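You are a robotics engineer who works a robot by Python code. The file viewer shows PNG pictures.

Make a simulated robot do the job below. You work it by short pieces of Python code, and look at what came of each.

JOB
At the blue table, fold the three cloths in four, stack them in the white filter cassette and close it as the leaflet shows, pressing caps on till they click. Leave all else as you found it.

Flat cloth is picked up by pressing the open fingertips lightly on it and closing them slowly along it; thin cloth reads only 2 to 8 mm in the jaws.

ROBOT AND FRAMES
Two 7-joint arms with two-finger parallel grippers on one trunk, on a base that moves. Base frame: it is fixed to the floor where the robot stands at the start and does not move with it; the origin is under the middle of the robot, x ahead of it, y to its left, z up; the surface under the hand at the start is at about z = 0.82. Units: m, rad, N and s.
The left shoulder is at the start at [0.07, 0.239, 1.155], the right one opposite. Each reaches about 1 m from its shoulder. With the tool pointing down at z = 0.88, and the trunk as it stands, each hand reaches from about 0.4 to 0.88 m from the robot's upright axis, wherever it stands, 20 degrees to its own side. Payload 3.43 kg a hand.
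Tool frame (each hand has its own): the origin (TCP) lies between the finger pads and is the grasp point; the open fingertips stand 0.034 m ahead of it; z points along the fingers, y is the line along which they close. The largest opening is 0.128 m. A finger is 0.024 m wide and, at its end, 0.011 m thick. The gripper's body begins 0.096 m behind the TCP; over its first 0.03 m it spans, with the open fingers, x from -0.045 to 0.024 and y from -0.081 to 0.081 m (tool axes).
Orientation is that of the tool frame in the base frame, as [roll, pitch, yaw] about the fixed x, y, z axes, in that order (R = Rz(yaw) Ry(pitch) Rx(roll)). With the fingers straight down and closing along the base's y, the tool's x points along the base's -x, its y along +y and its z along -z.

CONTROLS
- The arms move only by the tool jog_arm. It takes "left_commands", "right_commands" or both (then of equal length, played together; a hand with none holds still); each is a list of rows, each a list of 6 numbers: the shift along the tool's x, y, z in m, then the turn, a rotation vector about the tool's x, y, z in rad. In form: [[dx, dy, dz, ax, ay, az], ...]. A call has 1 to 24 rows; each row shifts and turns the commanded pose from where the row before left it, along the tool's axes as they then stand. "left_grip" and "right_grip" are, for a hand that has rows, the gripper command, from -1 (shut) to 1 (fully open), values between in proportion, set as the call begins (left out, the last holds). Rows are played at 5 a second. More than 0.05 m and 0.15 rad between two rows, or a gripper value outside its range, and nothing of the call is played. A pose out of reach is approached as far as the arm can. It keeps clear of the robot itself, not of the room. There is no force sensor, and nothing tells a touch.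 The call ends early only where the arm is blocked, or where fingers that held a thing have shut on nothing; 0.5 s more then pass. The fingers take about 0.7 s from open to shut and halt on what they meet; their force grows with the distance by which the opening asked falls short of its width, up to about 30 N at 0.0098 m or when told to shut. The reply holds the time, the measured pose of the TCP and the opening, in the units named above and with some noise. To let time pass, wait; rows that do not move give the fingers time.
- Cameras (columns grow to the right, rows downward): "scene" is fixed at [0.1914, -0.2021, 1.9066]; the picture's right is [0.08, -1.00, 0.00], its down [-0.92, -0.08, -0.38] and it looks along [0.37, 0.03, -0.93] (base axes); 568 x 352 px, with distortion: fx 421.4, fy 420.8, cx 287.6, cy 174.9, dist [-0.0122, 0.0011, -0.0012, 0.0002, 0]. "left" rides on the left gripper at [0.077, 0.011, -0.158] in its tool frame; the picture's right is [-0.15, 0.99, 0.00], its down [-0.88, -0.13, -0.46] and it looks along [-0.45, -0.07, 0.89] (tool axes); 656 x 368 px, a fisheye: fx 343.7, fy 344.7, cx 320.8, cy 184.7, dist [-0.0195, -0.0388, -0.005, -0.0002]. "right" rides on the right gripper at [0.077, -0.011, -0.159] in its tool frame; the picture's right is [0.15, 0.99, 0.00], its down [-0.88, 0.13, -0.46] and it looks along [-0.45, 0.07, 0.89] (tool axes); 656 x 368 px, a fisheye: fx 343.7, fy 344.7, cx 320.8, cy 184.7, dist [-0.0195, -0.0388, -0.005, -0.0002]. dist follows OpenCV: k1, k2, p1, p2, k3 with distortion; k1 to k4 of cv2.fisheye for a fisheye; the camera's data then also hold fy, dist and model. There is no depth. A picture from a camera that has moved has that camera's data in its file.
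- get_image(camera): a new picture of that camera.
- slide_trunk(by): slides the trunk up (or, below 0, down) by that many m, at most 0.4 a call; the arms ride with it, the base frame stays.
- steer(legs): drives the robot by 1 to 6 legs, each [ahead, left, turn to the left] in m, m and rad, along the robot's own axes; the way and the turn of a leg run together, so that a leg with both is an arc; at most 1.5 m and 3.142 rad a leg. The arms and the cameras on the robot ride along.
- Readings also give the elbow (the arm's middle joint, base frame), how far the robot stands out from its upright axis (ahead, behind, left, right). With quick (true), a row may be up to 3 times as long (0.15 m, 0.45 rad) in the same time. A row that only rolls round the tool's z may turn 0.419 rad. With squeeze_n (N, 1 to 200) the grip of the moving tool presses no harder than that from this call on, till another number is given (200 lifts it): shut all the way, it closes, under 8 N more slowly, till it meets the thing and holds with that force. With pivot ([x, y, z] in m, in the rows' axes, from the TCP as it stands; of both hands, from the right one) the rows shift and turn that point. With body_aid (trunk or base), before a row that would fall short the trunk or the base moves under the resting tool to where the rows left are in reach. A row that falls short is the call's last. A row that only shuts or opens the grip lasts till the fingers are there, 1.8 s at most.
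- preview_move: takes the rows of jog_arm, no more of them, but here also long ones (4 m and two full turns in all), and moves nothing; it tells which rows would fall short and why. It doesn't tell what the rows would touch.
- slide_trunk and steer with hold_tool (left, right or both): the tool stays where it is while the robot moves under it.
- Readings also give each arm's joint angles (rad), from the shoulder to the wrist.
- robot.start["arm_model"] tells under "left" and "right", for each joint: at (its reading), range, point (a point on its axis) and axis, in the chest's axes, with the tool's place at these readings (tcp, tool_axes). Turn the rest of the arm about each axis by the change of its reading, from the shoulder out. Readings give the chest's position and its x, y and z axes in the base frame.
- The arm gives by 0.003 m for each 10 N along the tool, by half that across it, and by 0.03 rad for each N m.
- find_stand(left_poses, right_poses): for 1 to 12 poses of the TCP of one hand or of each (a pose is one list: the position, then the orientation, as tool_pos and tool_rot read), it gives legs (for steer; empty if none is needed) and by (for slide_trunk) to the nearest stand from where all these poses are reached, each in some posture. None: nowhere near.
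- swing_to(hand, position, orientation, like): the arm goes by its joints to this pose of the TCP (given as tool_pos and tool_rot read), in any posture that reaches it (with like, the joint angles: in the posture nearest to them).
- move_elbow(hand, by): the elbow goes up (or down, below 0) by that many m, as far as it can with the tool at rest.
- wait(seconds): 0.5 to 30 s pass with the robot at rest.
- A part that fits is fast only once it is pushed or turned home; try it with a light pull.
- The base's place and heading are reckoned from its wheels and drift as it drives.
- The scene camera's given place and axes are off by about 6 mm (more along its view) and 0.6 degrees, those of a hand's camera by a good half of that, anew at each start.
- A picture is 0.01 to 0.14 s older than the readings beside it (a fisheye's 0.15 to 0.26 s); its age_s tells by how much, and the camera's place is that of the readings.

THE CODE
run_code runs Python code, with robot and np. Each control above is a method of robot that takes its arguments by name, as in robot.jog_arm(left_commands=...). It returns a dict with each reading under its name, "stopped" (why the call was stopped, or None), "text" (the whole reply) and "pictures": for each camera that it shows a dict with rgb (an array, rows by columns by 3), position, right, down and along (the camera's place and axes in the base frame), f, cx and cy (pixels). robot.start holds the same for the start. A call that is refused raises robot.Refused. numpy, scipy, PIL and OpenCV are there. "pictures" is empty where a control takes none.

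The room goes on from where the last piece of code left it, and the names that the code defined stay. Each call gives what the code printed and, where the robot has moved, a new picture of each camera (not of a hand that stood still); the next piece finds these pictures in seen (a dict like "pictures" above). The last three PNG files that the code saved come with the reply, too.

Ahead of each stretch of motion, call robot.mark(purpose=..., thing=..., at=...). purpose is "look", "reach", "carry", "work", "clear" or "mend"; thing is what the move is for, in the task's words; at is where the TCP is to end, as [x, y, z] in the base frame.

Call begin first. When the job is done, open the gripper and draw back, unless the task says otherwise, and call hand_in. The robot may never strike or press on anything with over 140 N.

Request:
begin()

```text
The code runs in /workdir/runs/start0.
clock: 0.0
left_tool_pos: [0.6586, 0.1575, 0.9804]
left_tool_rot: [3.14, 0.003, -3.14]
left_width: 0.1281
left_joint angles: [1.627, 0.532, -1.485, 1.564, 1.613, -1.682, 1.037]
left_elbow: [0.455, 0.429, 1.179]
right_tool_pos: [0.4248, -0.3046, 1.0207]
right_tool_rot: [3.14, 0.0, 3.14]
right_width: 0.1281
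right_joint angles: [1.763, 1.108, -1.452, 2.334, -1.309, 1.719, -1.892]
right_elbow: [0.285, -0.609, 1.201]
trunk travel left (down, up): [-0.635, 0.305]
robot x, y, heading: [-0.0004, 0.0007, -0.001]
stands out: [0.71, 0.3, 0.5, 0.68]
chest position: [0.0046, -0.0009, 1.1544]
chest axes: [[1.0, 0.0, -0.004], [0.0, 1.0, 0.0008], [0.004, -0.0008, 1.0]]
at 0 s; pictures: scene, right, left
```

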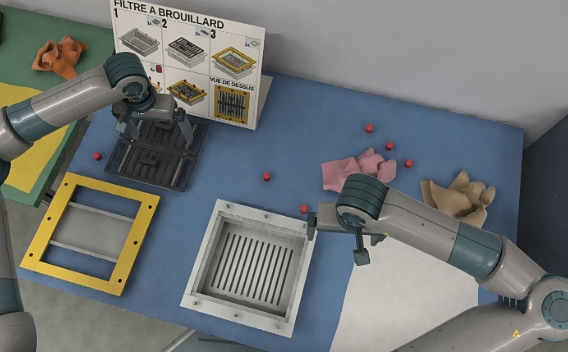

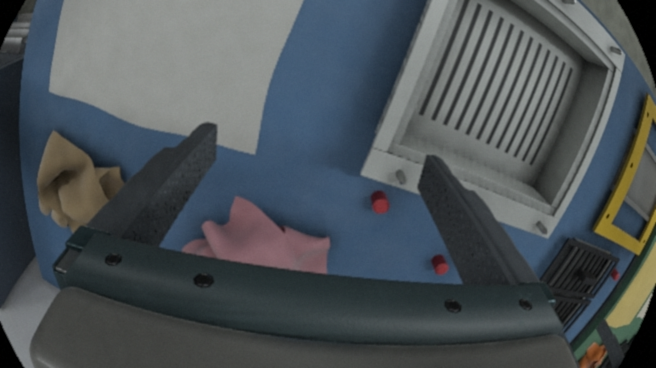

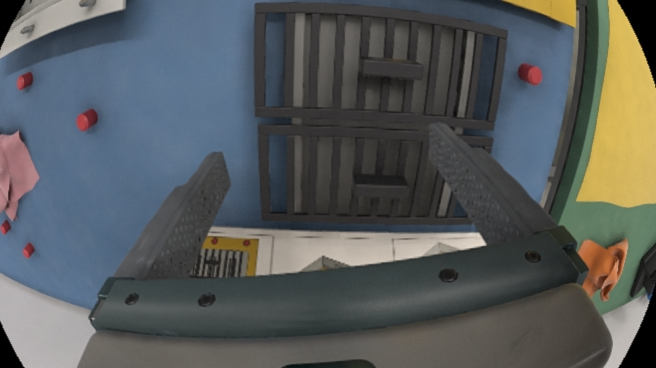

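```python
import numpy as np, cv2
from PIL import Image
print(robot.start.keys())
print(robot.start['text'])
for k,v in robot.start['pictures'].items():
    print(k,{a:(b if a!='rgb' else b.shape) for a,b in v.items()})
def up(img,box=None,s=3,name='a.png'):
    if box is not None:
        img=img[box[1]:box[3],box[0]:box[2]]
    im=cv2.resize(img,None,fx=s,fy=s,interpolation=cv2.INTER_CUBIC)
    Image.fromarray(im).save(name)
P=robot.start['pictures']
up(P['scene']['rgb'],None,3,'scene.png')
up(P['scene']['rgb'],(100,0,280,140),7,'leaf.png')
print(robot.start['arm_model'])
```

```text
dict_keys(['stopped', 'text', 'clock', 'left_tool_pos', 'left_tool_rot', 'left_width', 'left_joint angles', 'left_elbow', 'right_tool_pos', 'right_tool_rot', 'right_width', 'right_joint angles', 'right_elbow', 'trunk travel left (down, up)', 'robot x, y, heading', 'stands out', 'chest position', 'chest axes', 'pictures', 'arm_model'])
clock: 0.0
left_tool_pos: [0.6586, 0.1575, 0.9804]
left_tool_rot: [3.14, 0.003, -3.14]
left_width: 0.1281
left_joint angles: [1.627, 0.532, -1.485, 1.564, 1.613, -1.682, 1.037]
left_elbow: [0.455, 0.429, 1.179]
right_tool_pos: [0.4248, -0.3046, 1.0207]
right_tool_rot: [3.14, 0.0, 3.14]
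right_width: 0.1281
right_joint angles: [1.763, 1.108, -1.452, 2.334, -1.309, 1.719, -1.892]
right_elbow: [0.285, -0.609, 1.201]
trunk travel left (down, up): [-0.635, 0.305]
robot x, y, heading: [-0.0004, 0.0007, -0.001]
stands out: [0.71, 0.3, 0.5, 0.68]
chest position: [0.0046, -0.0009, 1.1544]
chest axes: [[1.0, 0.0, -0.004], [0.0, 1.0, 0.0008], [0.004, -0.0008, 1.0]]
scene {'position': array([ 0.1914, -0.2021,  1.9066]), 'right': array([ 0.0848, -0.9964,  0.    ]), 'down': array([-0.9235, -0.0786, -0.3754]), 'along': array([ 0.3741,  0.0318, -0.9269]), 'f': 421.4, 'cx': 287.6, 'cy': 174.9, 'fy': 420.8, 'dist': array([-0.0122,  0.0011, -0.0012,  0.0002,  0.    ]), 'model': 'radial', 'age_s': 0.093, 'rgb': (352, 568, 3)}
right {'position': array([ 0.347 , -0.3156,  1.1783]), 'right': array([-1.453e-01,  9.894e-01,  5.000e-04]), 'down': array([0.8812, 0.1292, 0.4548]), 'along': array([ 0.4499,  0.0664, -0.8905]), 'f': 343.7, 'cx': 320.8, 'cy': 184.7, 'fy': 344.7, 'dist': array([-0.0195, -0.0388, -0.005 , -0.0002]), 'model': 'fisheye', 'age_s': 0.184, 'rgb': (368, 656, 3)}
left {'position': array([0.5804, 0.1683, 1.1384]), 'right': array([0.1453, 0.9894, 0.0021]), 'down': array([ 0.8797, -0.1301,  0.4575]), 'along': array([ 0.4529, -0.0646, -0.8892]), 'f': 343.7, 'cx': 320.8, 'cy': 184.7, 'fy': 344.7, 'dist': array([-0.0195, -0.0388, -0.005 , -0.0002]), 'model': 'fisheye', 'age_s': 0.166, 'rgb': (368, 656, 3)}
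{'left': {'at': [1.62734, 0.5325, -1.48545, 1.56416, 1.61234, -1.68302, 1.03707], 'range': [[-1.15192, 2.96706], [-0.40143, 2.56563], [-2.56563, 2.56563], [0.03491, 2.51327], [-2.86234, 2.86234], [-2.00713, 2.00713], [-3.00197, 3.00197]], 'point': [[0.0654, 0.1642, 0.0005], [0.0654, 0.2403, 0.0004], [0.1759, 0.3056, 0.0071], [0.4501, 0.4298, 0.0264], [0.5325, 0.3544, 0.0407], [0.6482, 0.1587, 0.0674], [0.6488, 0.1588, 0.0124]], 'axis': [[0.0, -1.0, 0.0008], [-0.0605, 0.0008, 0.9982], [-0.86, -0.5077, -0.0518], [0.1035, -0.0743, -0.9918], [-0.5053, 0.855, -0.1168], [-0.8602, -0.5098, -0.0098], [-0.0108, -0.0008, 0.9999]], 'slides': [False, False, False, False, False, False, False], 'tcp': [0.6507, 0.1589, -0.1686], 'tool_axes': [[-0.9999, -0.0011, -0.0108], [-0.0012, 1.0, 0.0008], [0.0108, 0.0008, -0.9999]]}, 'right': {'at': [1.76348, 1.10898, -1.45211, 2.33298, -1.30865, 1.71828, -1.89194], 'range': [[-1.15192, 2.96706], [-0.40143, 2.56563], [-2.56563, 2.56563], [0.03491, 2.51327], [-2.86234, 2.86234], [-2.00713, 2.00713], [-3.00197, 3.00197]], 'point': [[0.0654, -0.1624, 0.0007], [0.0654, -0.2386, 0.0008], [0.1215, -0.3536, 0.0121], [0.2803, -0.6076, 0.0479], [0.3433, -0.5177, 0.0725], [0.4148, -0.3029, 0.1065], [0.4152, -0.303, 0.0515]], 'axis': [[0.0, -1.0, 0.0008], [0.1955, -0.0007, -0.9807], [0.437, -0.8952, 0.0878], [-0.298, -0.052, 0.9532], [0.3122, 0.9383, 0.1488], [-0.9485, 0.3167, -0.0074], [0.0076, -0.0006, -1.0]], 'slides': [False, False, False, False, False, False, False], 'tcp': [0.4166, -0.3031, -0.1295], 'tool_axes': [[-1.0, 0.0011, -0.0076], [0.0011, 1.0, -0.0006], [0.0076, -0.0006, -1.0]]}}
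at 0 s; pictures: scene.png, leaf.png
```

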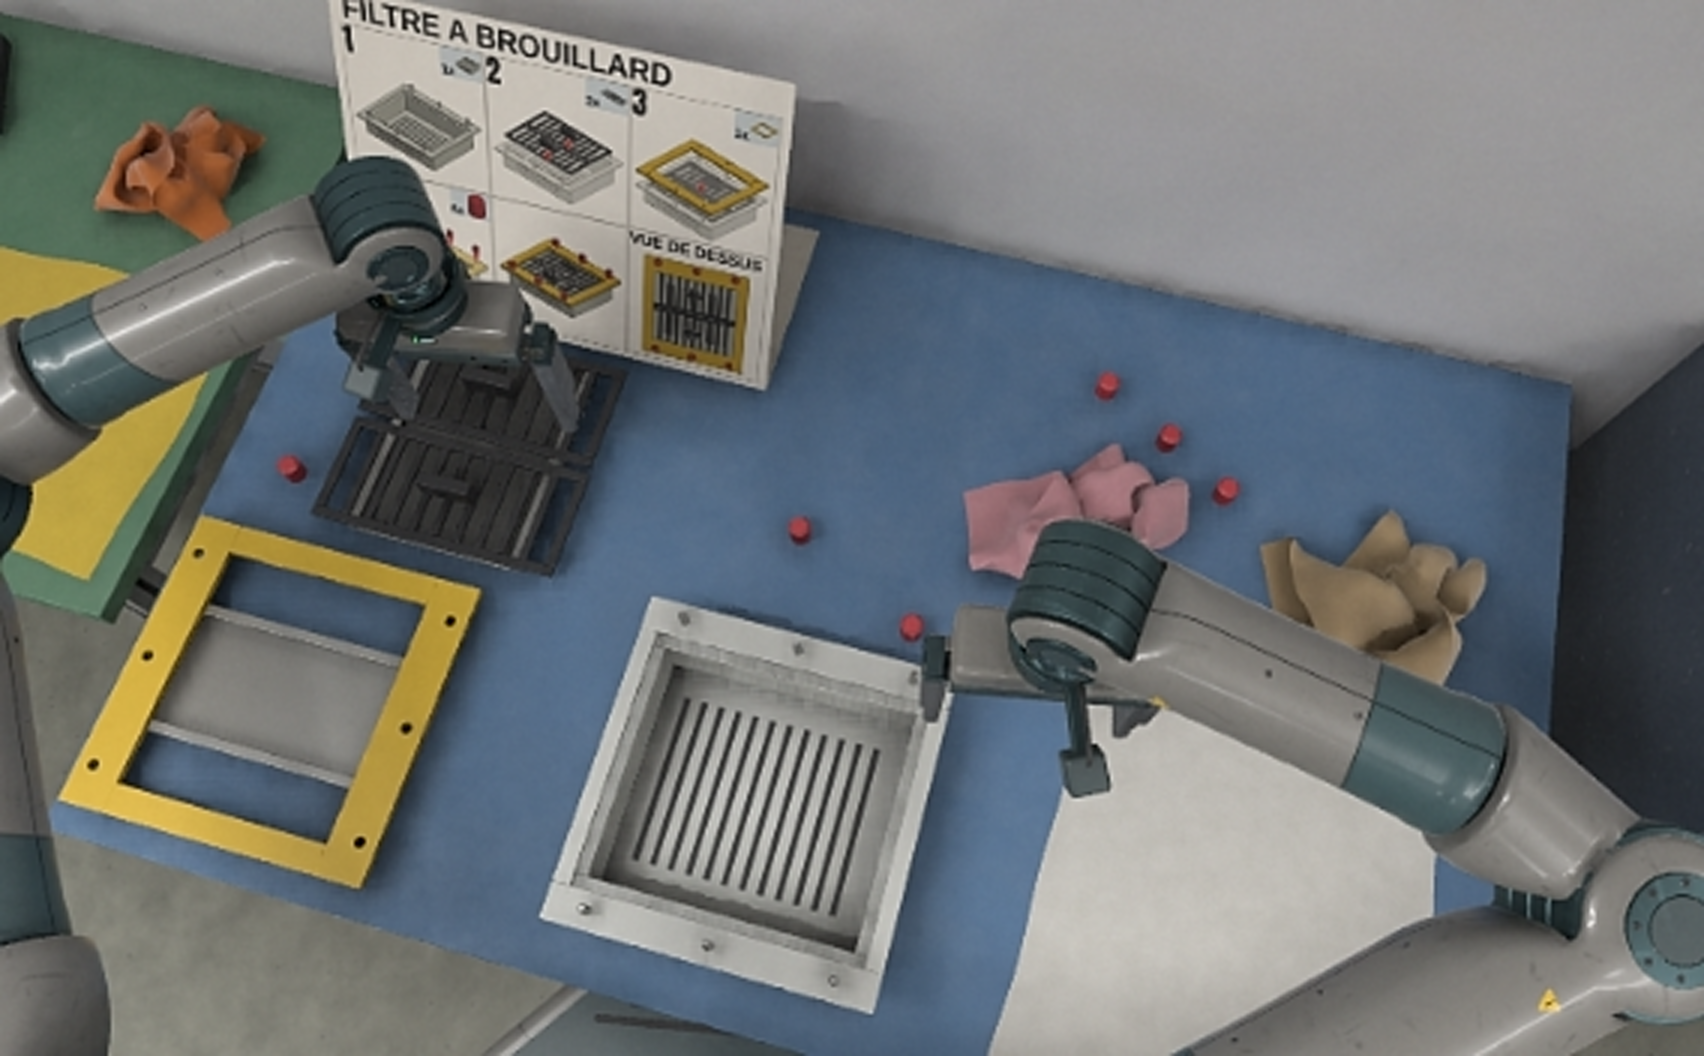

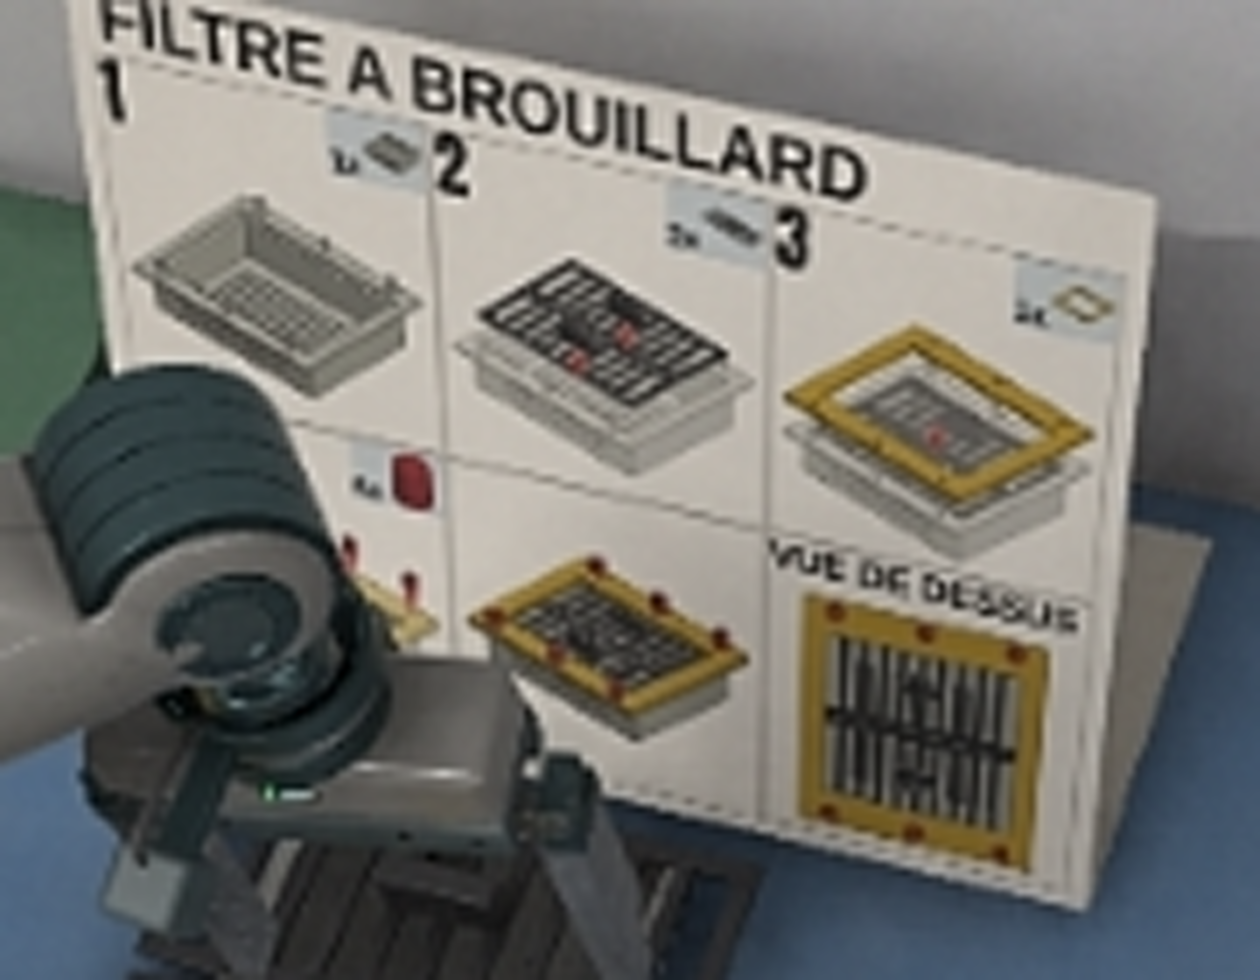

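```python
from scipy.spatial.transform import Rotation as Rot
def ray(cam,u,v):
    K=np.array([[cam['f'],0,cam['cx']],[0,cam['fy'],cam['cy']],[0,0,1.]])
    p=np.array([[[u,v]]],float)
    if cam['model']=='fisheye':
        x,y=(u-cam['cx'])/cam['f'],(v-cam['cy'])/cam['fy']
        td=np.hypot(x,y); k=cam['dist']; t=td
        for _ in range(20):
            t2=t*t
            f=t*(1+k[0]*t2+k[1]*t2**2+k[2]*t2**3+k[3]*t2**4)-td
            df=1+3*k[0]*t2+5*k[1]*t2**2+7*k[2]*t2**3+9*k[3]*t2**4
            t-=f/df
        s=np.sin(t)/max(td,1e-9)
        d=np.array([x*s,y*s,np.cos(t)])
    else:
        q=cv2.undistortPoints(p,K,np.array(cam['dist'],float))[0,0]
        d=np.array([q[0],q[1],1.])
    d=d[0]*cam['right']+d[1]*cam['down']+d[2]*cam['along']
    return np.array(cam['position']),d/np.linalg.norm(d)
def hit(cam,u,v,z=0.82):
    o,d=ray(cam,u,v); return o+d*(z-o[2])/d[2]
def proj(cam,P):
    P=np.asarray(P,float); sh=P.shape[:-1]; P=P.reshape(-1,3)-cam['position']
    x,y,z=P@cam['right'],P@cam['down'],P@cam['along']
    k=cam['dist']
    if cam['model']=='fisheye':
        r=np.hypot(x,y); t=np.arctan2(r,z); t2=t*t
        td=t*(1+k[0]*t2+k[1]*t2**2+k[2]*t2**3+k[3]*t2**4)
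        td=np.where(t<1.45,td,10)
        a=x/np.maximum(r,1e-9)*td; b=y/np.maximum(r,1e-9)*td
    else:
        x=x/z;y=y/z;r2=x*x+y*y; rad=1+k[0]*r2+k[1]*r2**2+k[4]*r2**3
        a=x*rad+2*k[2]*x*y+k[3]*(r2+2*x*x); b=y*rad+k[2]*(r2+2*y*y)+2*k[3]*x*y
    return np.stack([a*cam['f']+cam['cx'],b*cam['fy']+cam['cy']],-1).reshape(sh+(2,))
def tri(obs):
    A=np.zeros((3,3));b=np.zeros(3);rs=[]
    for cam,u,v in obs:
        o,d=ray(cam,u,v);M=np.eye(3)-np.outer(d,d);A+=M;b+=M@o;rs.append((o,M))
    p=np.linalg.solve(A,b)
    return p,[round(float(np.linalg.norm(M@(p-o))),4) for o,M in rs]
def grab(name,n=4):
    ims=[]
    for i in range(n):
        r=robot.get_image(camera=name); c=r['pictures'][name]; ims.append(c['rgb'].astype(np.float32))
    c=dict(c); c['rgb']=np.clip(np.mean(ims,0)+.5,0,255).astype(np.uint8); return c
def ortho(cam,x0,x1,y0,y1,z=0.82,res=0.001,name=None,grid=0.05,gain=1.0):
    # up = +x, left = +y
    xs=np.arange(x1,x0,-res); ys=np.arange(y1,y0,-res)
    X,Y=np.meshgrid(xs,ys,indexing='ij')
    uv=proj(cam,np.stack([X,Y,np.full_like(X,z)],-1)).astype(np.float32)
    im=cv2.remap(cam['rgb'],uv[...,0],uv[...,1],cv2.INTER_CUBIC)
    if gain!=1: im=np.clip(im.astype(float)*gain,0,255).astype(np.uint8)
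    raw=im.copy()
    if grid:
        ov=im.copy()
        for gx in np.arange(np.ceil(x0/grid)*grid,x1,grid):
            r=int(round((x1-gx)/res)); cv2.line(ov,(0,r),(im.shape[1],r),(255,255,0),1)
        for gy in np.arange(np.ceil(y0/grid)*grid,y1,grid):
            c=int(round((y1-gy)/res)); cv2.line(ov,(c,0),(c,im.shape[0]),(255,255,0),1)
        im=cv2.addWeighted(ov,.3,im,.7,0)
        for gx in np.arange(np.ceil(x0/grid)*grid,x1,grid):
            r=int(round((x1-gx)/res)); cv2.putText(im,'%.2f'%gx,(2,r-2),0,.4,(255,255,0),1)
        for gy in np.arange(np.ceil(y0/grid)*grid,y1,grid):
            c=int(round((y1-gy)/res)); cv2.putText(im,'%.2f'%gy,(c+2,12),0,.4,(255,255,0),1)
    if name: Image.fromarray(im).save(name)
    return raw
S0=grab('scene',8);R0=grab('right',8);L0=grab('left',8)
ortho(S0,0.1,1.0,-0.85,0.55,name='o.png')
up(R0['rgb'],None,2.5,'r.png');up(L0['rgb'],None,2.5,'l.png')
print(robot.get_image(camera='scene')['text'])
```

```text
taken
at 0 s; pictures: o.png, r.png, l.png
```

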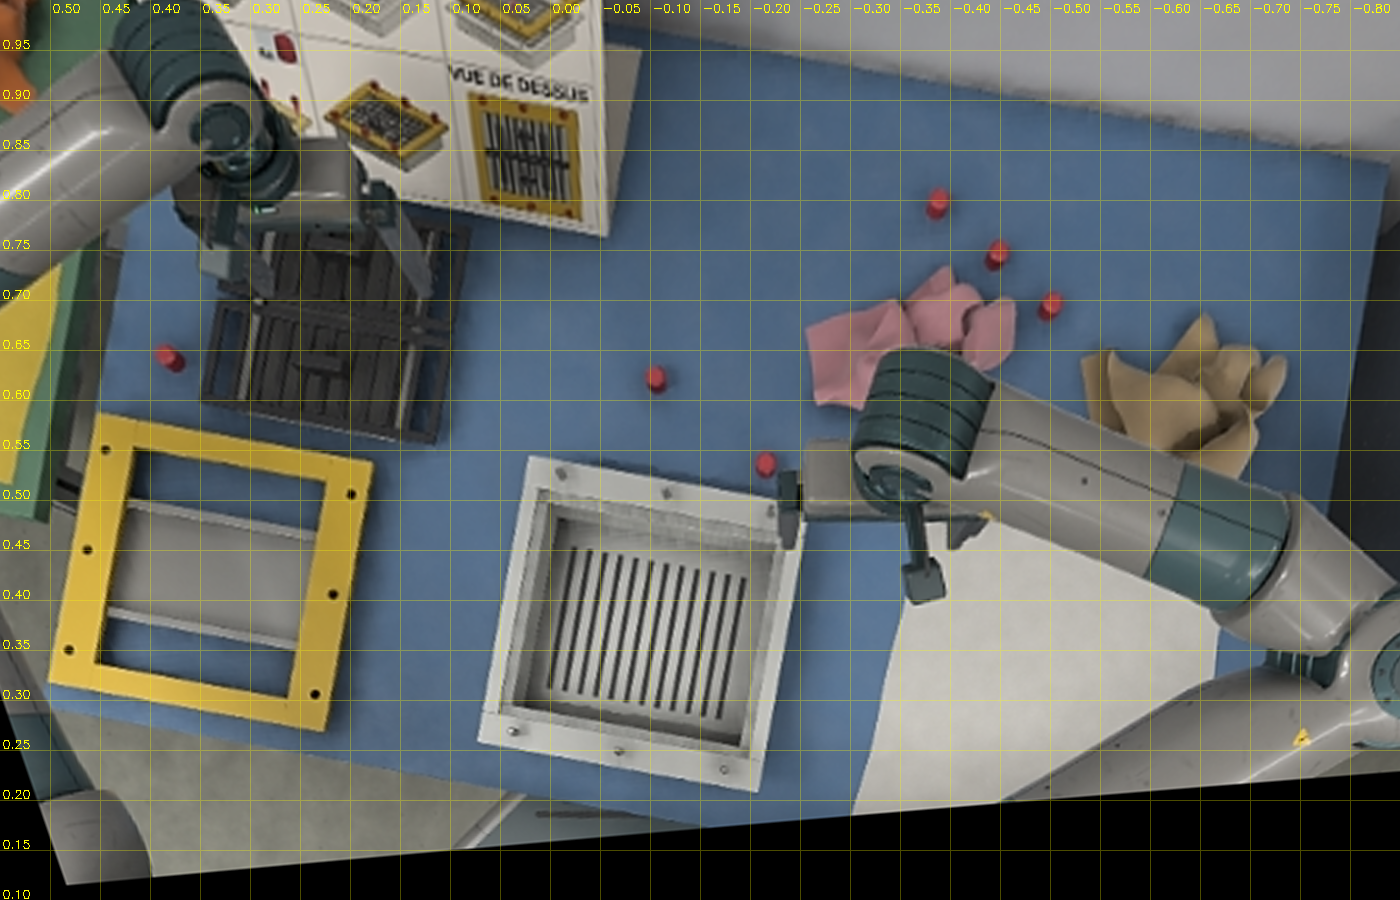

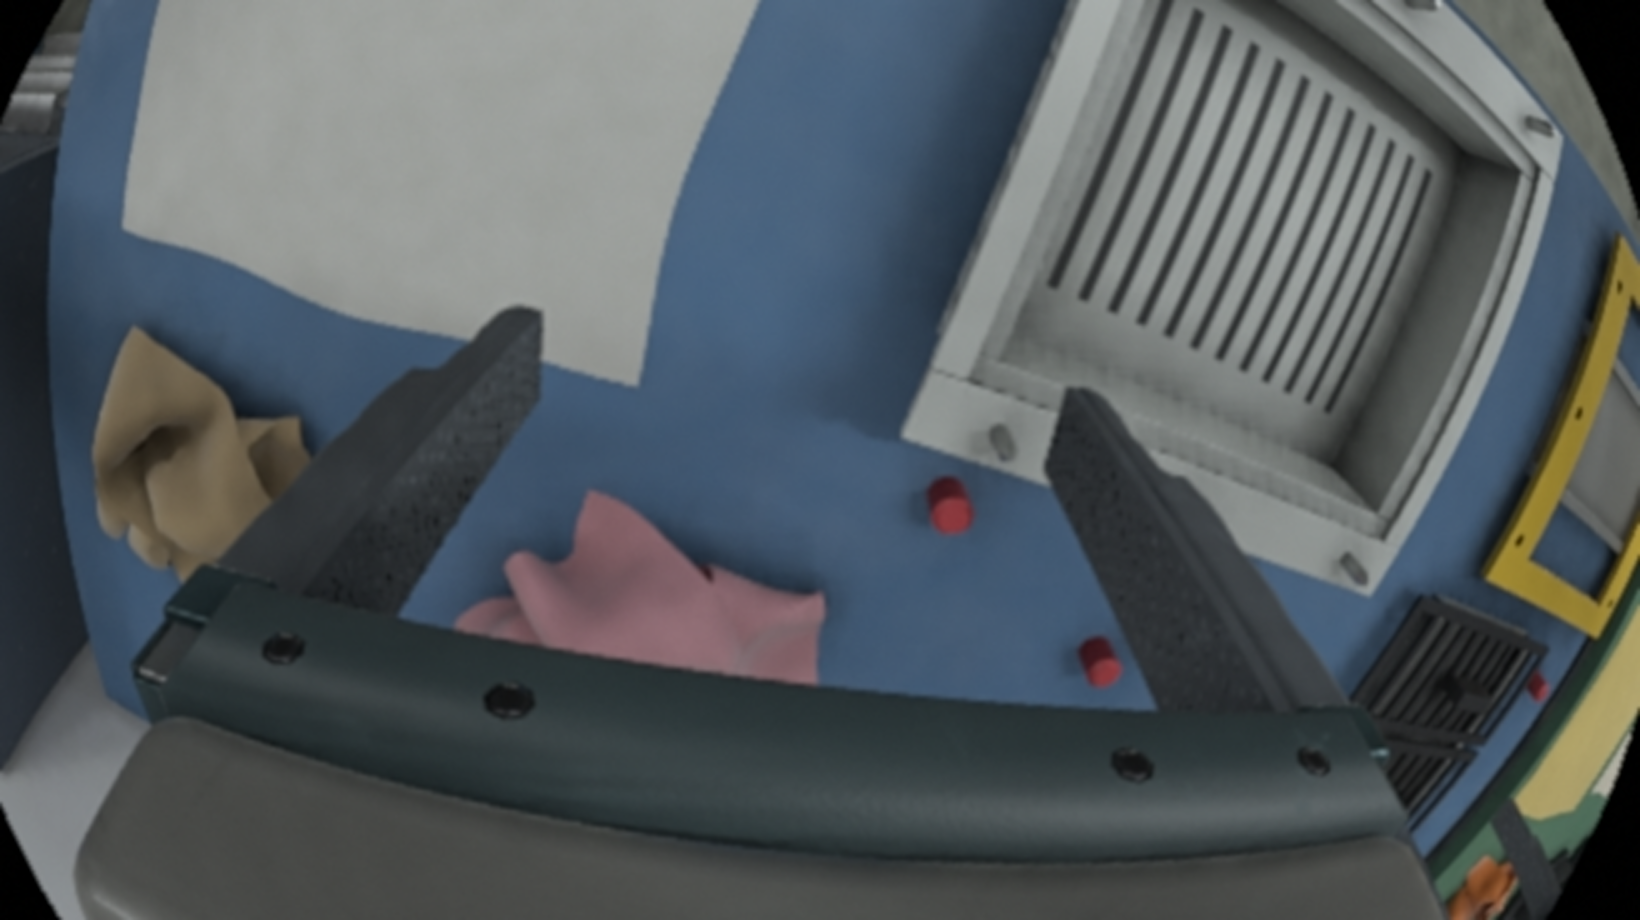

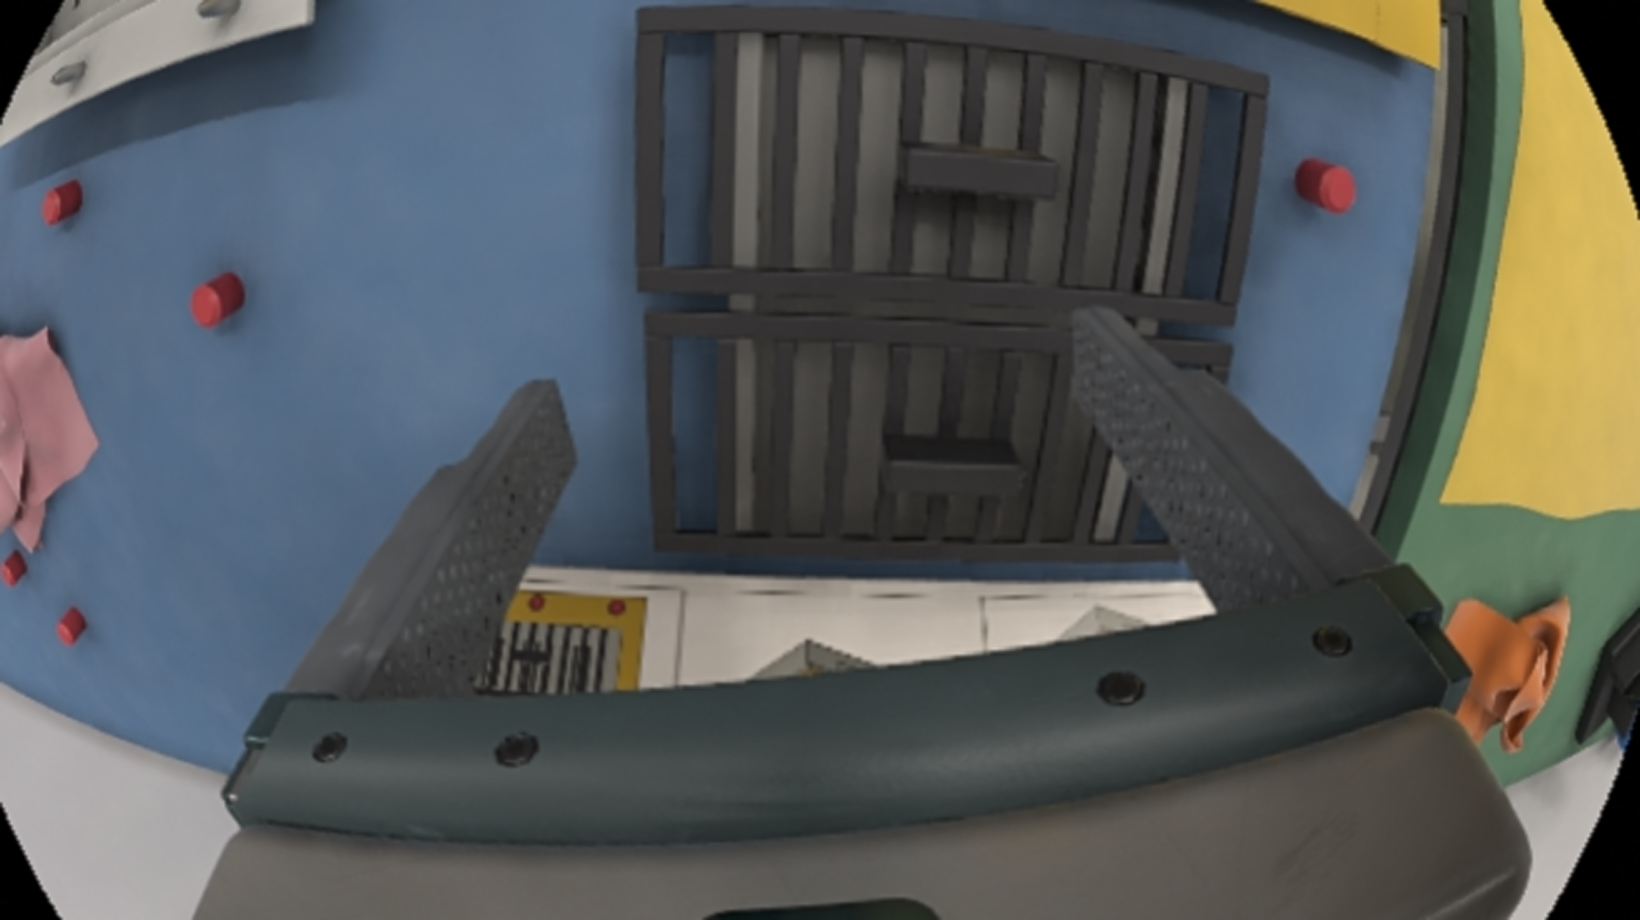

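```python
def s3(u,v): return (u+.5)/3-.5,(v+.5)/3-.5
def s25(u,v): return (u+.5)/2.5-.5,(v+.5)/2.5-.5
for nm,p in dict(farR=(1569,384),far2=(800,210),nearL=(52,833),near2=(830,1050),right2=(1550,720),left2=(285,340)).items():
    print(nm,hit(S0,*s3(*p)).round(3))
# vertical edge wall/panel
for p in [(1572,450),(1700,348)]:
    o,d=ray(S0,*s3(*p)); n=np.array([np.cos(-.1745),np.sin(-.1745),0])
    for U in (0.98,1.0,1.03):
        t=(U-o@n)/(d@n); print(U,(o+t*d).round(3))
# triangulate cassette corners scene+right
for nm,a,b in [('cas farL',(652,597),(1371,594)),('cas nearL',(541,916),(1562,135)),('pin farL',(685,617),(1358,575)),('capA',(911,624),(953,515)),('capB',(799,527),(1103,670)),('frame farR',(481,589),(1486,577)),('frame nearR',(360,886),(1620,238))]:
    print(nm,tri([(S0,*s3(*a)),(R0,*s25(*b))]))
for nm,a,b in [('cas farL',(652,597),(314,22)),('capB',(799,527),(208,307)),('capC',(288,465),(1337,192)),('grid nearR',(553,575),(640,10)),('grid nearL',(313,512),(1268,76))]:
    print(nm,tri([(S0,*s3(*a)),(L0,*s25(*b))]))
im=R0['rgb'][0:368,0:120].astype(float); im=np.clip(255*(im/255)**0.6,0,255).astype(np.uint8); up(im,None,4,'a.png')
im=S0['rgb'][60:352,440:568].astype(float); im=np.clip(255*(im/255)**0.6,0,255).astype(np.uint8); up(im,None,4,'b.png')
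ortho(R0,0.1,0.8,-0.85,0.15,name='o.png')
```

```text
farR [ 0.836 -0.837  0.82 ]
far2 [ 0.975 -0.069  0.82 ]
nearL [0.29  0.498 0.82 ]
near2 [ 0.178 -0.176  0.82 ]
right2 [ 0.497 -0.779  0.82 ]
left2 [0.779 0.422 0.82 ]
0.98 [ 0.835 -0.908  0.686]
1.0 [ 0.852 -0.927  0.654]
1.03 [ 0.877 -0.955  0.606]
0.98 [ 0.834 -0.912  0.904]
1.0 [ 0.851 -0.931  0.878]
1.03 [ 0.877 -0.959  0.838]
cas farL (array([0.5245984 , 0.00649073, 0.8865306 ]), [0.0022, 0.0022])
cas nearL (array([0.25682813, 0.05508541, 0.8862484 ]), [0.0011, 0.0011])
pin farL (array([ 0.5046711 , -0.02678673,  0.90223981]), [0.0025, 0.0025])
capA (array([ 0.53427511, -0.21610512,  0.83778655]), [0.0019, 0.0019])
capB (array([ 0.61819082, -0.10814692,  0.83873324]), [0.0024, 0.0024])
frame farR (array([0.53270838, 0.16870221, 0.84317735]), [0.0018, 0.0018])
frame nearR (array([0.27181172, 0.2188602 , 0.8410243 ]), [0.0029, 0.0029])
cas farL (array([0.52637182, 0.0098547 , 0.87352918]), [0.0003, 0.0003])
capB (array([ 0.61903507, -0.10633742,  0.83278051]), [0.0005, 0.0005])
capC (array([0.64341394, 0.38201832, 0.82938058]), [0.0028, 0.0028])
grid nearR (array([0.55419359, 0.11346251, 0.825562  ]), [0.0016, 0.0016])
grid nearL (array([0.59580257, 0.34483567, 0.83367053]), [0.0028, 0.0028])
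at 0 s; pictures: a.png, b.png, o.png
```

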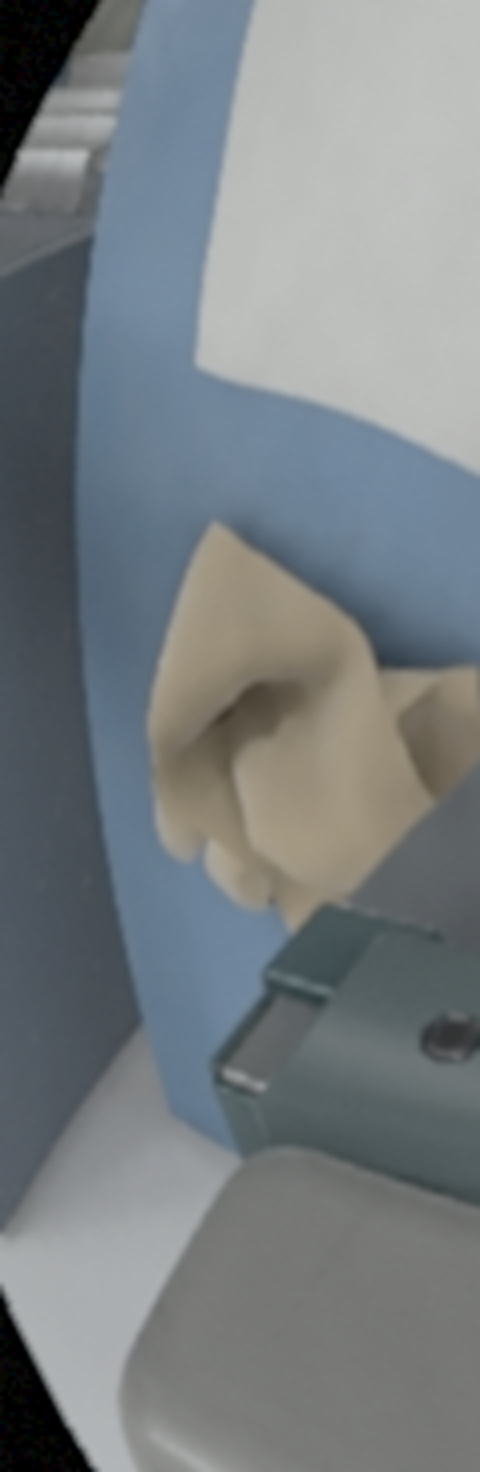

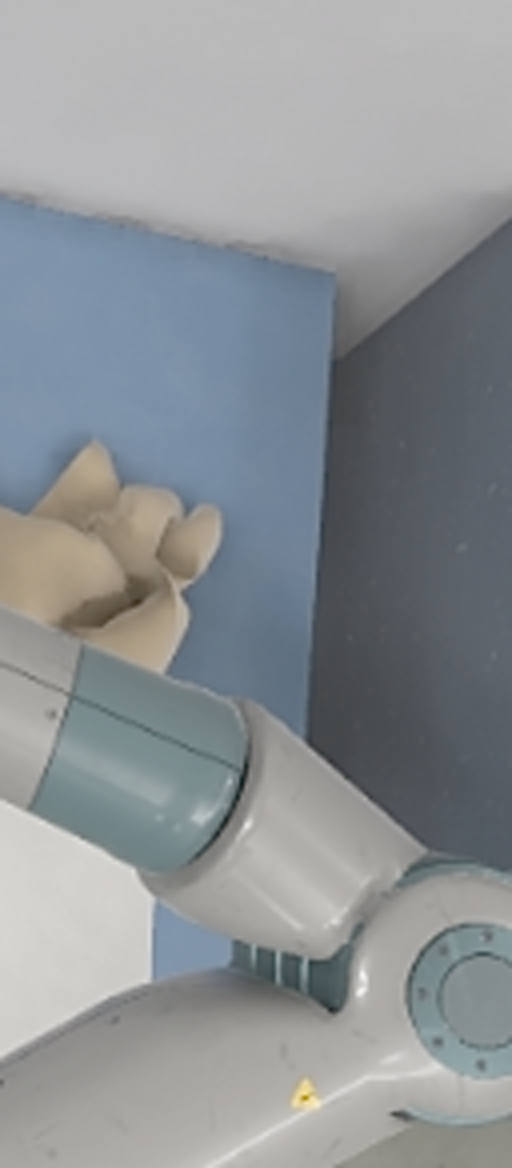

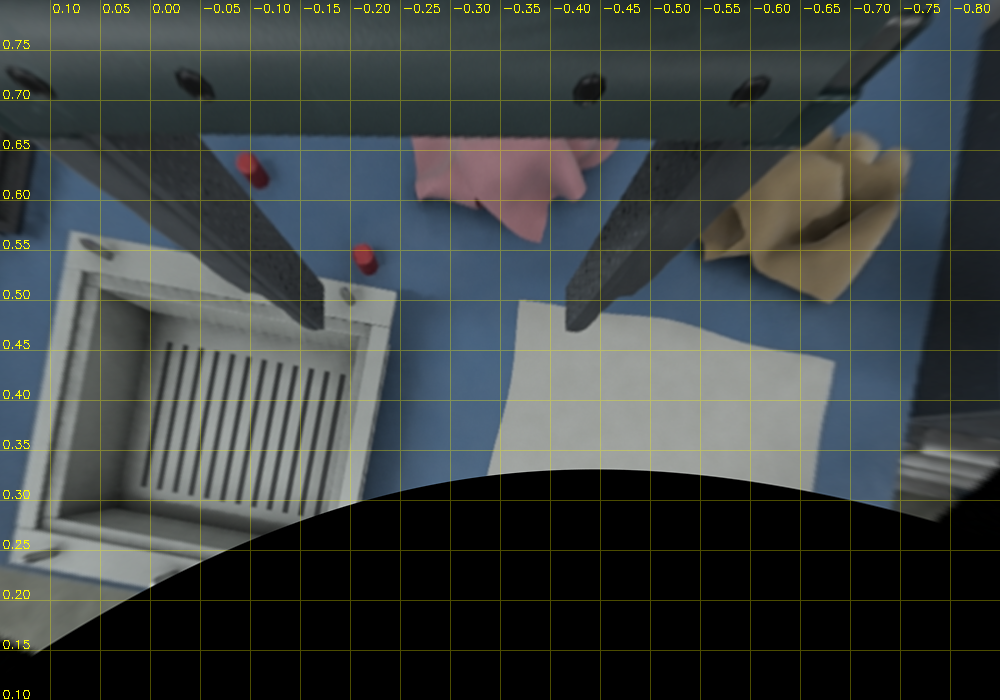

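```python
A0=np.radians(-10.0)
eu=np.array([np.cos(A0),np.sin(A0),0]); ev=np.array([-np.sin(A0),np.cos(A0),0]); ez=np.array([0,0,1.])
RW=np.stack([eu,ev,ez],1)
def toW(p): return np.asarray(p)@RW
def toB(p): return np.asarray(p)@RW.T
for p in [(0,275),(92,232),(10,1230),(140,1028)]:
    o,d=ray(R0,p[0]/4,p[1]/4)
    for V in (-0.75,-0.78):
        t=(V-o@ev)/(d@ev); print(p,V,toW(o+t*d).round(3))
AM=robot.start['arm_model']
def fk(side,q):
    m=AM[side]; R=np.eye(3); t=np.zeros(3); pts=[];axs=[]
    for i in range(7):
        p=np.array(m['point'][i]);a=np.array(m['axis'][i]);a/=np.linalg.norm(a)
        pts.append(R@p+t);axs.append(R@a)
        Ri=Rot.from_rotvec(a*(q[i]-m['at'][i])).as_matrix()
        t=R@(p-Ri@p)+t; R=R@Ri
    return R@np.array(m['tcp'])+t, R@np.array(m['tool_axes']).T, np.array(pts),np.array(axs)
for s in AM:
    pts=np.array(AM[s]['point']);print(s,np.linalg.norm(pts[3]-pts[1]),np.linalg.norm(pts[5]-pts[3]))
def Rdown(yaw):  # yaw 0: tool x=-X, y=+Y (camera toward the robot)
    return Rot.from_euler('z',yaw).as_matrix()@np.diag([-1.,1,-1])
def pose(p,R): return list(map(float,p))+list(map(float,Rot.from_matrix(R).as_euler('xyz')))
Lp=[pose(toB([u,v,0.855]),Rdown(A0)) for u,v in [(0.26,-0.28),(0.55,-0.28),(0.3,-0.05),(0.45,-0.05),(0.7,-0.25),(0.55,-0.57)]]
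Rp=[pose(toB([u,v,0.855]),Rdown(A0)) for u,v in [(0.26,-0.58),(0.55,-0.58),(0.3,-0.05),(0.45,-0.05),(0.7,-0.55),(0.7,-0.25)]]
r=robot.find_stand(left_poses=Lp,right_poses=Rp);print(r)
```

```text
(0, 275) -0.75 [ 0.527 -0.75   0.836]
(0, 275) -0.78 [ 0.535 -0.78   0.815]
(92, 232) -0.75 [ 0.527 -0.75   0.763]
(92, 232) -0.78 [ 0.535 -0.78   0.738]
(10, 1230) -0.75 [ 0.978 -0.75   0.962]
(10, 1230) -0.78 [ 1.013 -0.78   0.949]
(140, 1028) -0.75 [ 0.977 -0.75   0.771]
(140, 1028) -0.78 [ 1.012 -0.78   0.747]
left 0.42962814153637563 0.3382599887660378
right 0.4296061219303095 0.33818086876699577
{'stopped': None, 'text': 'legs: None\nby: None', 'legs': None, 'by': None, 'pictures': {}}
at 0 s; pictures: scene
```

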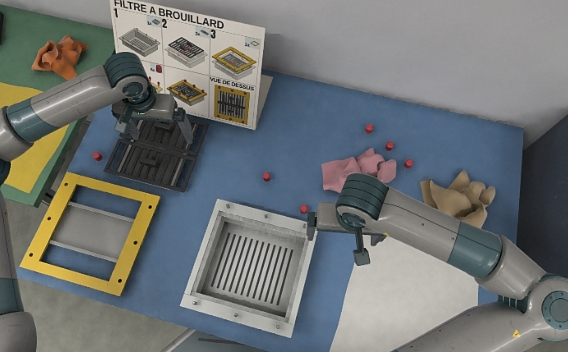

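```python
def ik(side,p,R,q0,it=150):
    rg=np.array(AM[side]['range']); q=np.array(q0,float)
    for k in range(it):
        t,Rr,pts,axs=fk(side,q)
        e=np.r_[p-t,0.3*Rot.from_matrix(R@Rr.T).as_rotvec()]
        if np.linalg.norm(e)<3e-4: break
        J=np.vstack([np.cross(axs,t-pts).T,0.3*axs.T])
        mid=rg.mean(1);hw=(rg[:,1]-rg[:,0])/2; x=(q-mid)/hw
        w=1/(1+ (x**2/(1.02-x**2))*0.5)
        dq=(w[:,None]*J.T)@np.linalg.solve((J*w)@J.T+1e-4*np.eye(6),e)
        dq*=min(1,0.15/np.abs(dq).max())
        q=np.clip(q+dq,rg[:,0]+.03,rg[:,1]-.03)
    return q,np.linalg.norm(e),pts[3]
def test(side,stand,p,yaw,dz):
    u0,v0,h=stand
    Rh=Rot.from_euler('z',h).as_matrix()
    pc=Rh.T@(np.array(p)-[u0,v0,0])-[0,0,1.154+dz]
    q,e,el=ik(side,pc,Rdown(yaw-h),AM[side]['at'])
    return q,e,Rh@el+[u0,v0,1.154+dz]
for stand,dz in [((-0.08,-0.30,0),0.1),((-0.12,-0.33,0),0.1),((-0.1,-0.33,0),0.0)]:
    print(stand,dz)
    for side,L in [('left',[(0.26,-0.28),(0.55,-0.28),(0.3,-0.05),(0.45,-0.05),(0.7,-0.25),(0.55,-0.57),(0.4,-0.57)]),('right',[(0.26,-0.58),(0.55,-0.58),(0.3,-0.05),(0.45,-0.05),(0.38,-0.12),(0.72,-0.55),(0.7,-0.25)])]:
        for u,v in L:
            q,e,el=test(side,stand,[u,v,0.855],0,dz)
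            print('  ',side,u,v,round(e,3),el.round(2),q.round(1))
Lp=[pose(toB([u,v,0.855]),Rdown(A0)) for u,v in [(0.26,-0.28),(0.55,-0.28),(0.3,-0.05),(0.45,-0.05)]]
Rp=[pose(toB([u,v,0.855]),Rdown(A0)) for u,v in [(0.26,-0.58),(0.55,-0.58),(0.38,-0.12),(0.68,-0.52)]]
r=robot.find_stand(left_poses=Lp,right_poses=Rp);print(r['text'])
```

```text
(-0.08, -0.3, 0) 0.1
   left 0.26 -0.28 0.0 [0.37 0.04 1.09] [ 1.2  0.3 -1.7  2.3  1.1 -1.6  2. ]
   left 0.55 -0.28 0.0 [0.39 0.02 1.14] [ 1.3  0.3 -1.6  1.4  1.3 -1.5  1.2]
   left 0.3 -0.05 0.0 [0.23 0.28 1.14] [ 1.1  1.  -1.6  2.4  1.1 -1.5  1.4]
   left 0.45 -0.05 0.0 [0.28 0.24 1.15] [ 1.2  0.8 -1.6  1.9  1.3 -1.4  1.1]
   left 0.7 -0.25 0.0 [ 0.4  -0.11  1.16] [ 1.3 -0.  -1.5  0.5  1.4 -1.4  0.5]
   left 0.55 -0.57 0.152 [ 0.36 -0.25  1.15] [ 1.3 -0.4 -1.6  0.4  1.3 -1.4  1. ]
   left 0.4 -0.57 0.0 [ 0.36 -0.24  1.13] [ 1.3 -0.3 -1.7  1.2  1.3 -1.5  1.5]
   right 0.26 -0.58 0.0 [ 0.19 -0.9   1.16] [ 1.1  1.1 -1.7  2.5 -2.1  1.4 -1.7]
   right 0.55 -0.58 0.0 [ 0.31 -0.81  1.16] [ 1.3  0.7 -1.6  1.6 -1.8  1.4 -2.3]
   right 0.3 -0.05 0.0 [ 0.36 -0.38  1.13] [ 1.3 -0.3 -1.7  1.5 -1.9  1.5 -1.3]
   right 0.45 -0.05 0.0 [ 0.37 -0.37  1.14] [ 1.3 -0.3 -1.7  1.1 -1.8  1.4 -1.7]
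   right 0.38 -0.12 0.0 [ 0.39 -0.46  1.13] [ 1.3 -0.1 -1.7  1.5 -1.9  1.5 -1.5]
   right 0.72 -0.55 0.0 [ 0.4  -0.62  1.16] [ 1.3  0.3 -1.5  0.6 -1.7  1.4 -2.8]
   right 0.7 -0.25 0.017 [ 0.38 -0.4   1.16] [ 1.3 -0.3 -1.6  0.1 -1.7  1.3 -2.7]
(-0.12, -0.33, 0) 0.1
   left 0.26 -0.28 0.0 [0.32 0.05 1.11] [ 1.2  0.4 -1.7  2.2  1.1 -1.6  1.8]
   left 0.55 -0.28 0.0 [ 0.35 -0.01  1.14] [ 1.3  0.3 -1.6  1.3  1.3 -1.4  1. ]
   left 0.3 -0.05 0.0 [0.18 0.26 1.16] [ 1.2  1.  -1.6  2.3  1.2 -1.4  1.3]
   left 0.45 -0.05 0.0 [0.24 0.21 1.16] [ 1.2  0.8 -1.6  1.8  1.3 -1.4  1. ]
   left 0.7 -0.25 0.017 [ 0.36 -0.17  1.16] [ 1.3 -0.2 -1.5  0.1  1.4 -1.3  0.2]
   left 0.55 -0.57 0.126 [ 0.32 -0.28  1.15] [ 1.3 -0.4 -1.6  0.2  1.4 -1.4  0.8]
   left 0.4 -0.57 0.0 [ 0.33 -0.24  1.13] [ 1.3 -0.3 -1.6  1.1  1.3 -1.5  1.5]
   right 0.26 -0.58 0.0 [ 0.19 -0.91  1.15] [ 1.2  1.  -1.7  2.4 -2.   1.4 -1.7]
   right 0.55 -0.58 0.0 [ 0.3  -0.79  1.16] [ 1.3  0.6 -1.6  1.4 -1.8  1.4 -2.3]
   right 0.3 -0.05 0.0 [ 0.31 -0.39  1.13] [ 1.3 -0.4 -1.7  1.3 -1.8  1.5 -1.4]
   right 0.45 -0.05 0.07 [ 0.31 -0.38  1.14] [ 1.3 -0.4 -1.6  0.7 -1.9  1.5 -1.9]
   right 0.38 -0.12 0.0 [ 0.34 -0.45  1.14] [ 1.3 -0.2 -1.7  1.3 -1.8  1.5 -1.6]
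   right 0.72 -0.55 0.033 [ 0.36 -0.54  1.16] [ 1.4  0.1 -1.6  0.2 -1.6  1.3 -2.9]
   right 0.7 -0.25 0.055 [ 0.34 -0.42  1.17] [ 1.3 -0.3 -1.6  0.1 -1.7  1.3 -2.7]
(-0.1, -0.33, 0) 0.0
   left 0.26 -0.28 0.0 [0.37 0.04 1.08] [ 1.4  0.4 -1.6  2.4  1.4 -1.6  2. ]
   left 0.55 -0.28 0.0 [0.38 0.01 1.1 ] [ 1.4  0.3 -1.5  1.5  1.4 -1.6  1.1]
   left 0.3 -0.05 0.0 [0.19 0.27 1.11] [ 1.4  1.1 -1.5  2.4  1.4 -1.5  1.3]
   left 0.45 -0.05 0.0 [0.25 0.23 1.11] [ 1.4  0.9 -1.5  1.9  1.4 -1.5  1. ]
   left 0.7 -0.25 0.0 [ 0.39 -0.11  1.11] [ 1.5  0.  -1.5  0.5  1.5 -1.5  0.5]
   left 0.55 -0.57 0.068 [ 0.35 -0.28  1.11] [ 1.5 -0.4 -1.6  0.5  1.5 -1.5  1. ]
   left 0.4 -0.57 0.0 [ 0.37 -0.23  1.1 ] [ 1.4 -0.3 -1.6  1.3  1.4 -1.6  1.6]
   right 0.26 -0.58 0.027 [ 0.22 -0.92  1.11] [ 1.4  1.  -1.6  2.5 -1.8  1.5 -1.6]
   right 0.55 -0.58 0.0 [ 0.31 -0.82  1.11] [ 1.4  0.7 -1.5  1.6 -1.7  1.5 -2.3]
   right 0.3 -0.05 0.0 [ 0.35 -0.38  1.11] [ 1.5 -0.4 -1.6  1.4 -1.7  1.5 -1.3]
   right 0.45 -0.05 0.024 [ 0.35 -0.38  1.1 ] [ 1.4 -0.4 -1.6  0.9 -1.7  1.5 -1.8]
   right 0.38 -0.12 0.0 [ 0.38 -0.46  1.11] [ 1.5 -0.2 -1.6  1.5 -1.7  1.5 -1.5]
   right 0.72 -0.55 0.0 [ 0.39 -0.62  1.12] [ 1.5  0.2 -1.5  0.5 -1.6  1.5 -2.8]
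   right 0.7 -0.25 0.029 [ 0.37 -0.42  1.12] [ 1.5 -0.3 -1.5  0.1 -1.6  1.4 -2.7]
legs: [[0.075, -0.15, 0.0], [0.0, 0.0, -0.262]]
by: 0.2
at 0 s; pictures: scene
```

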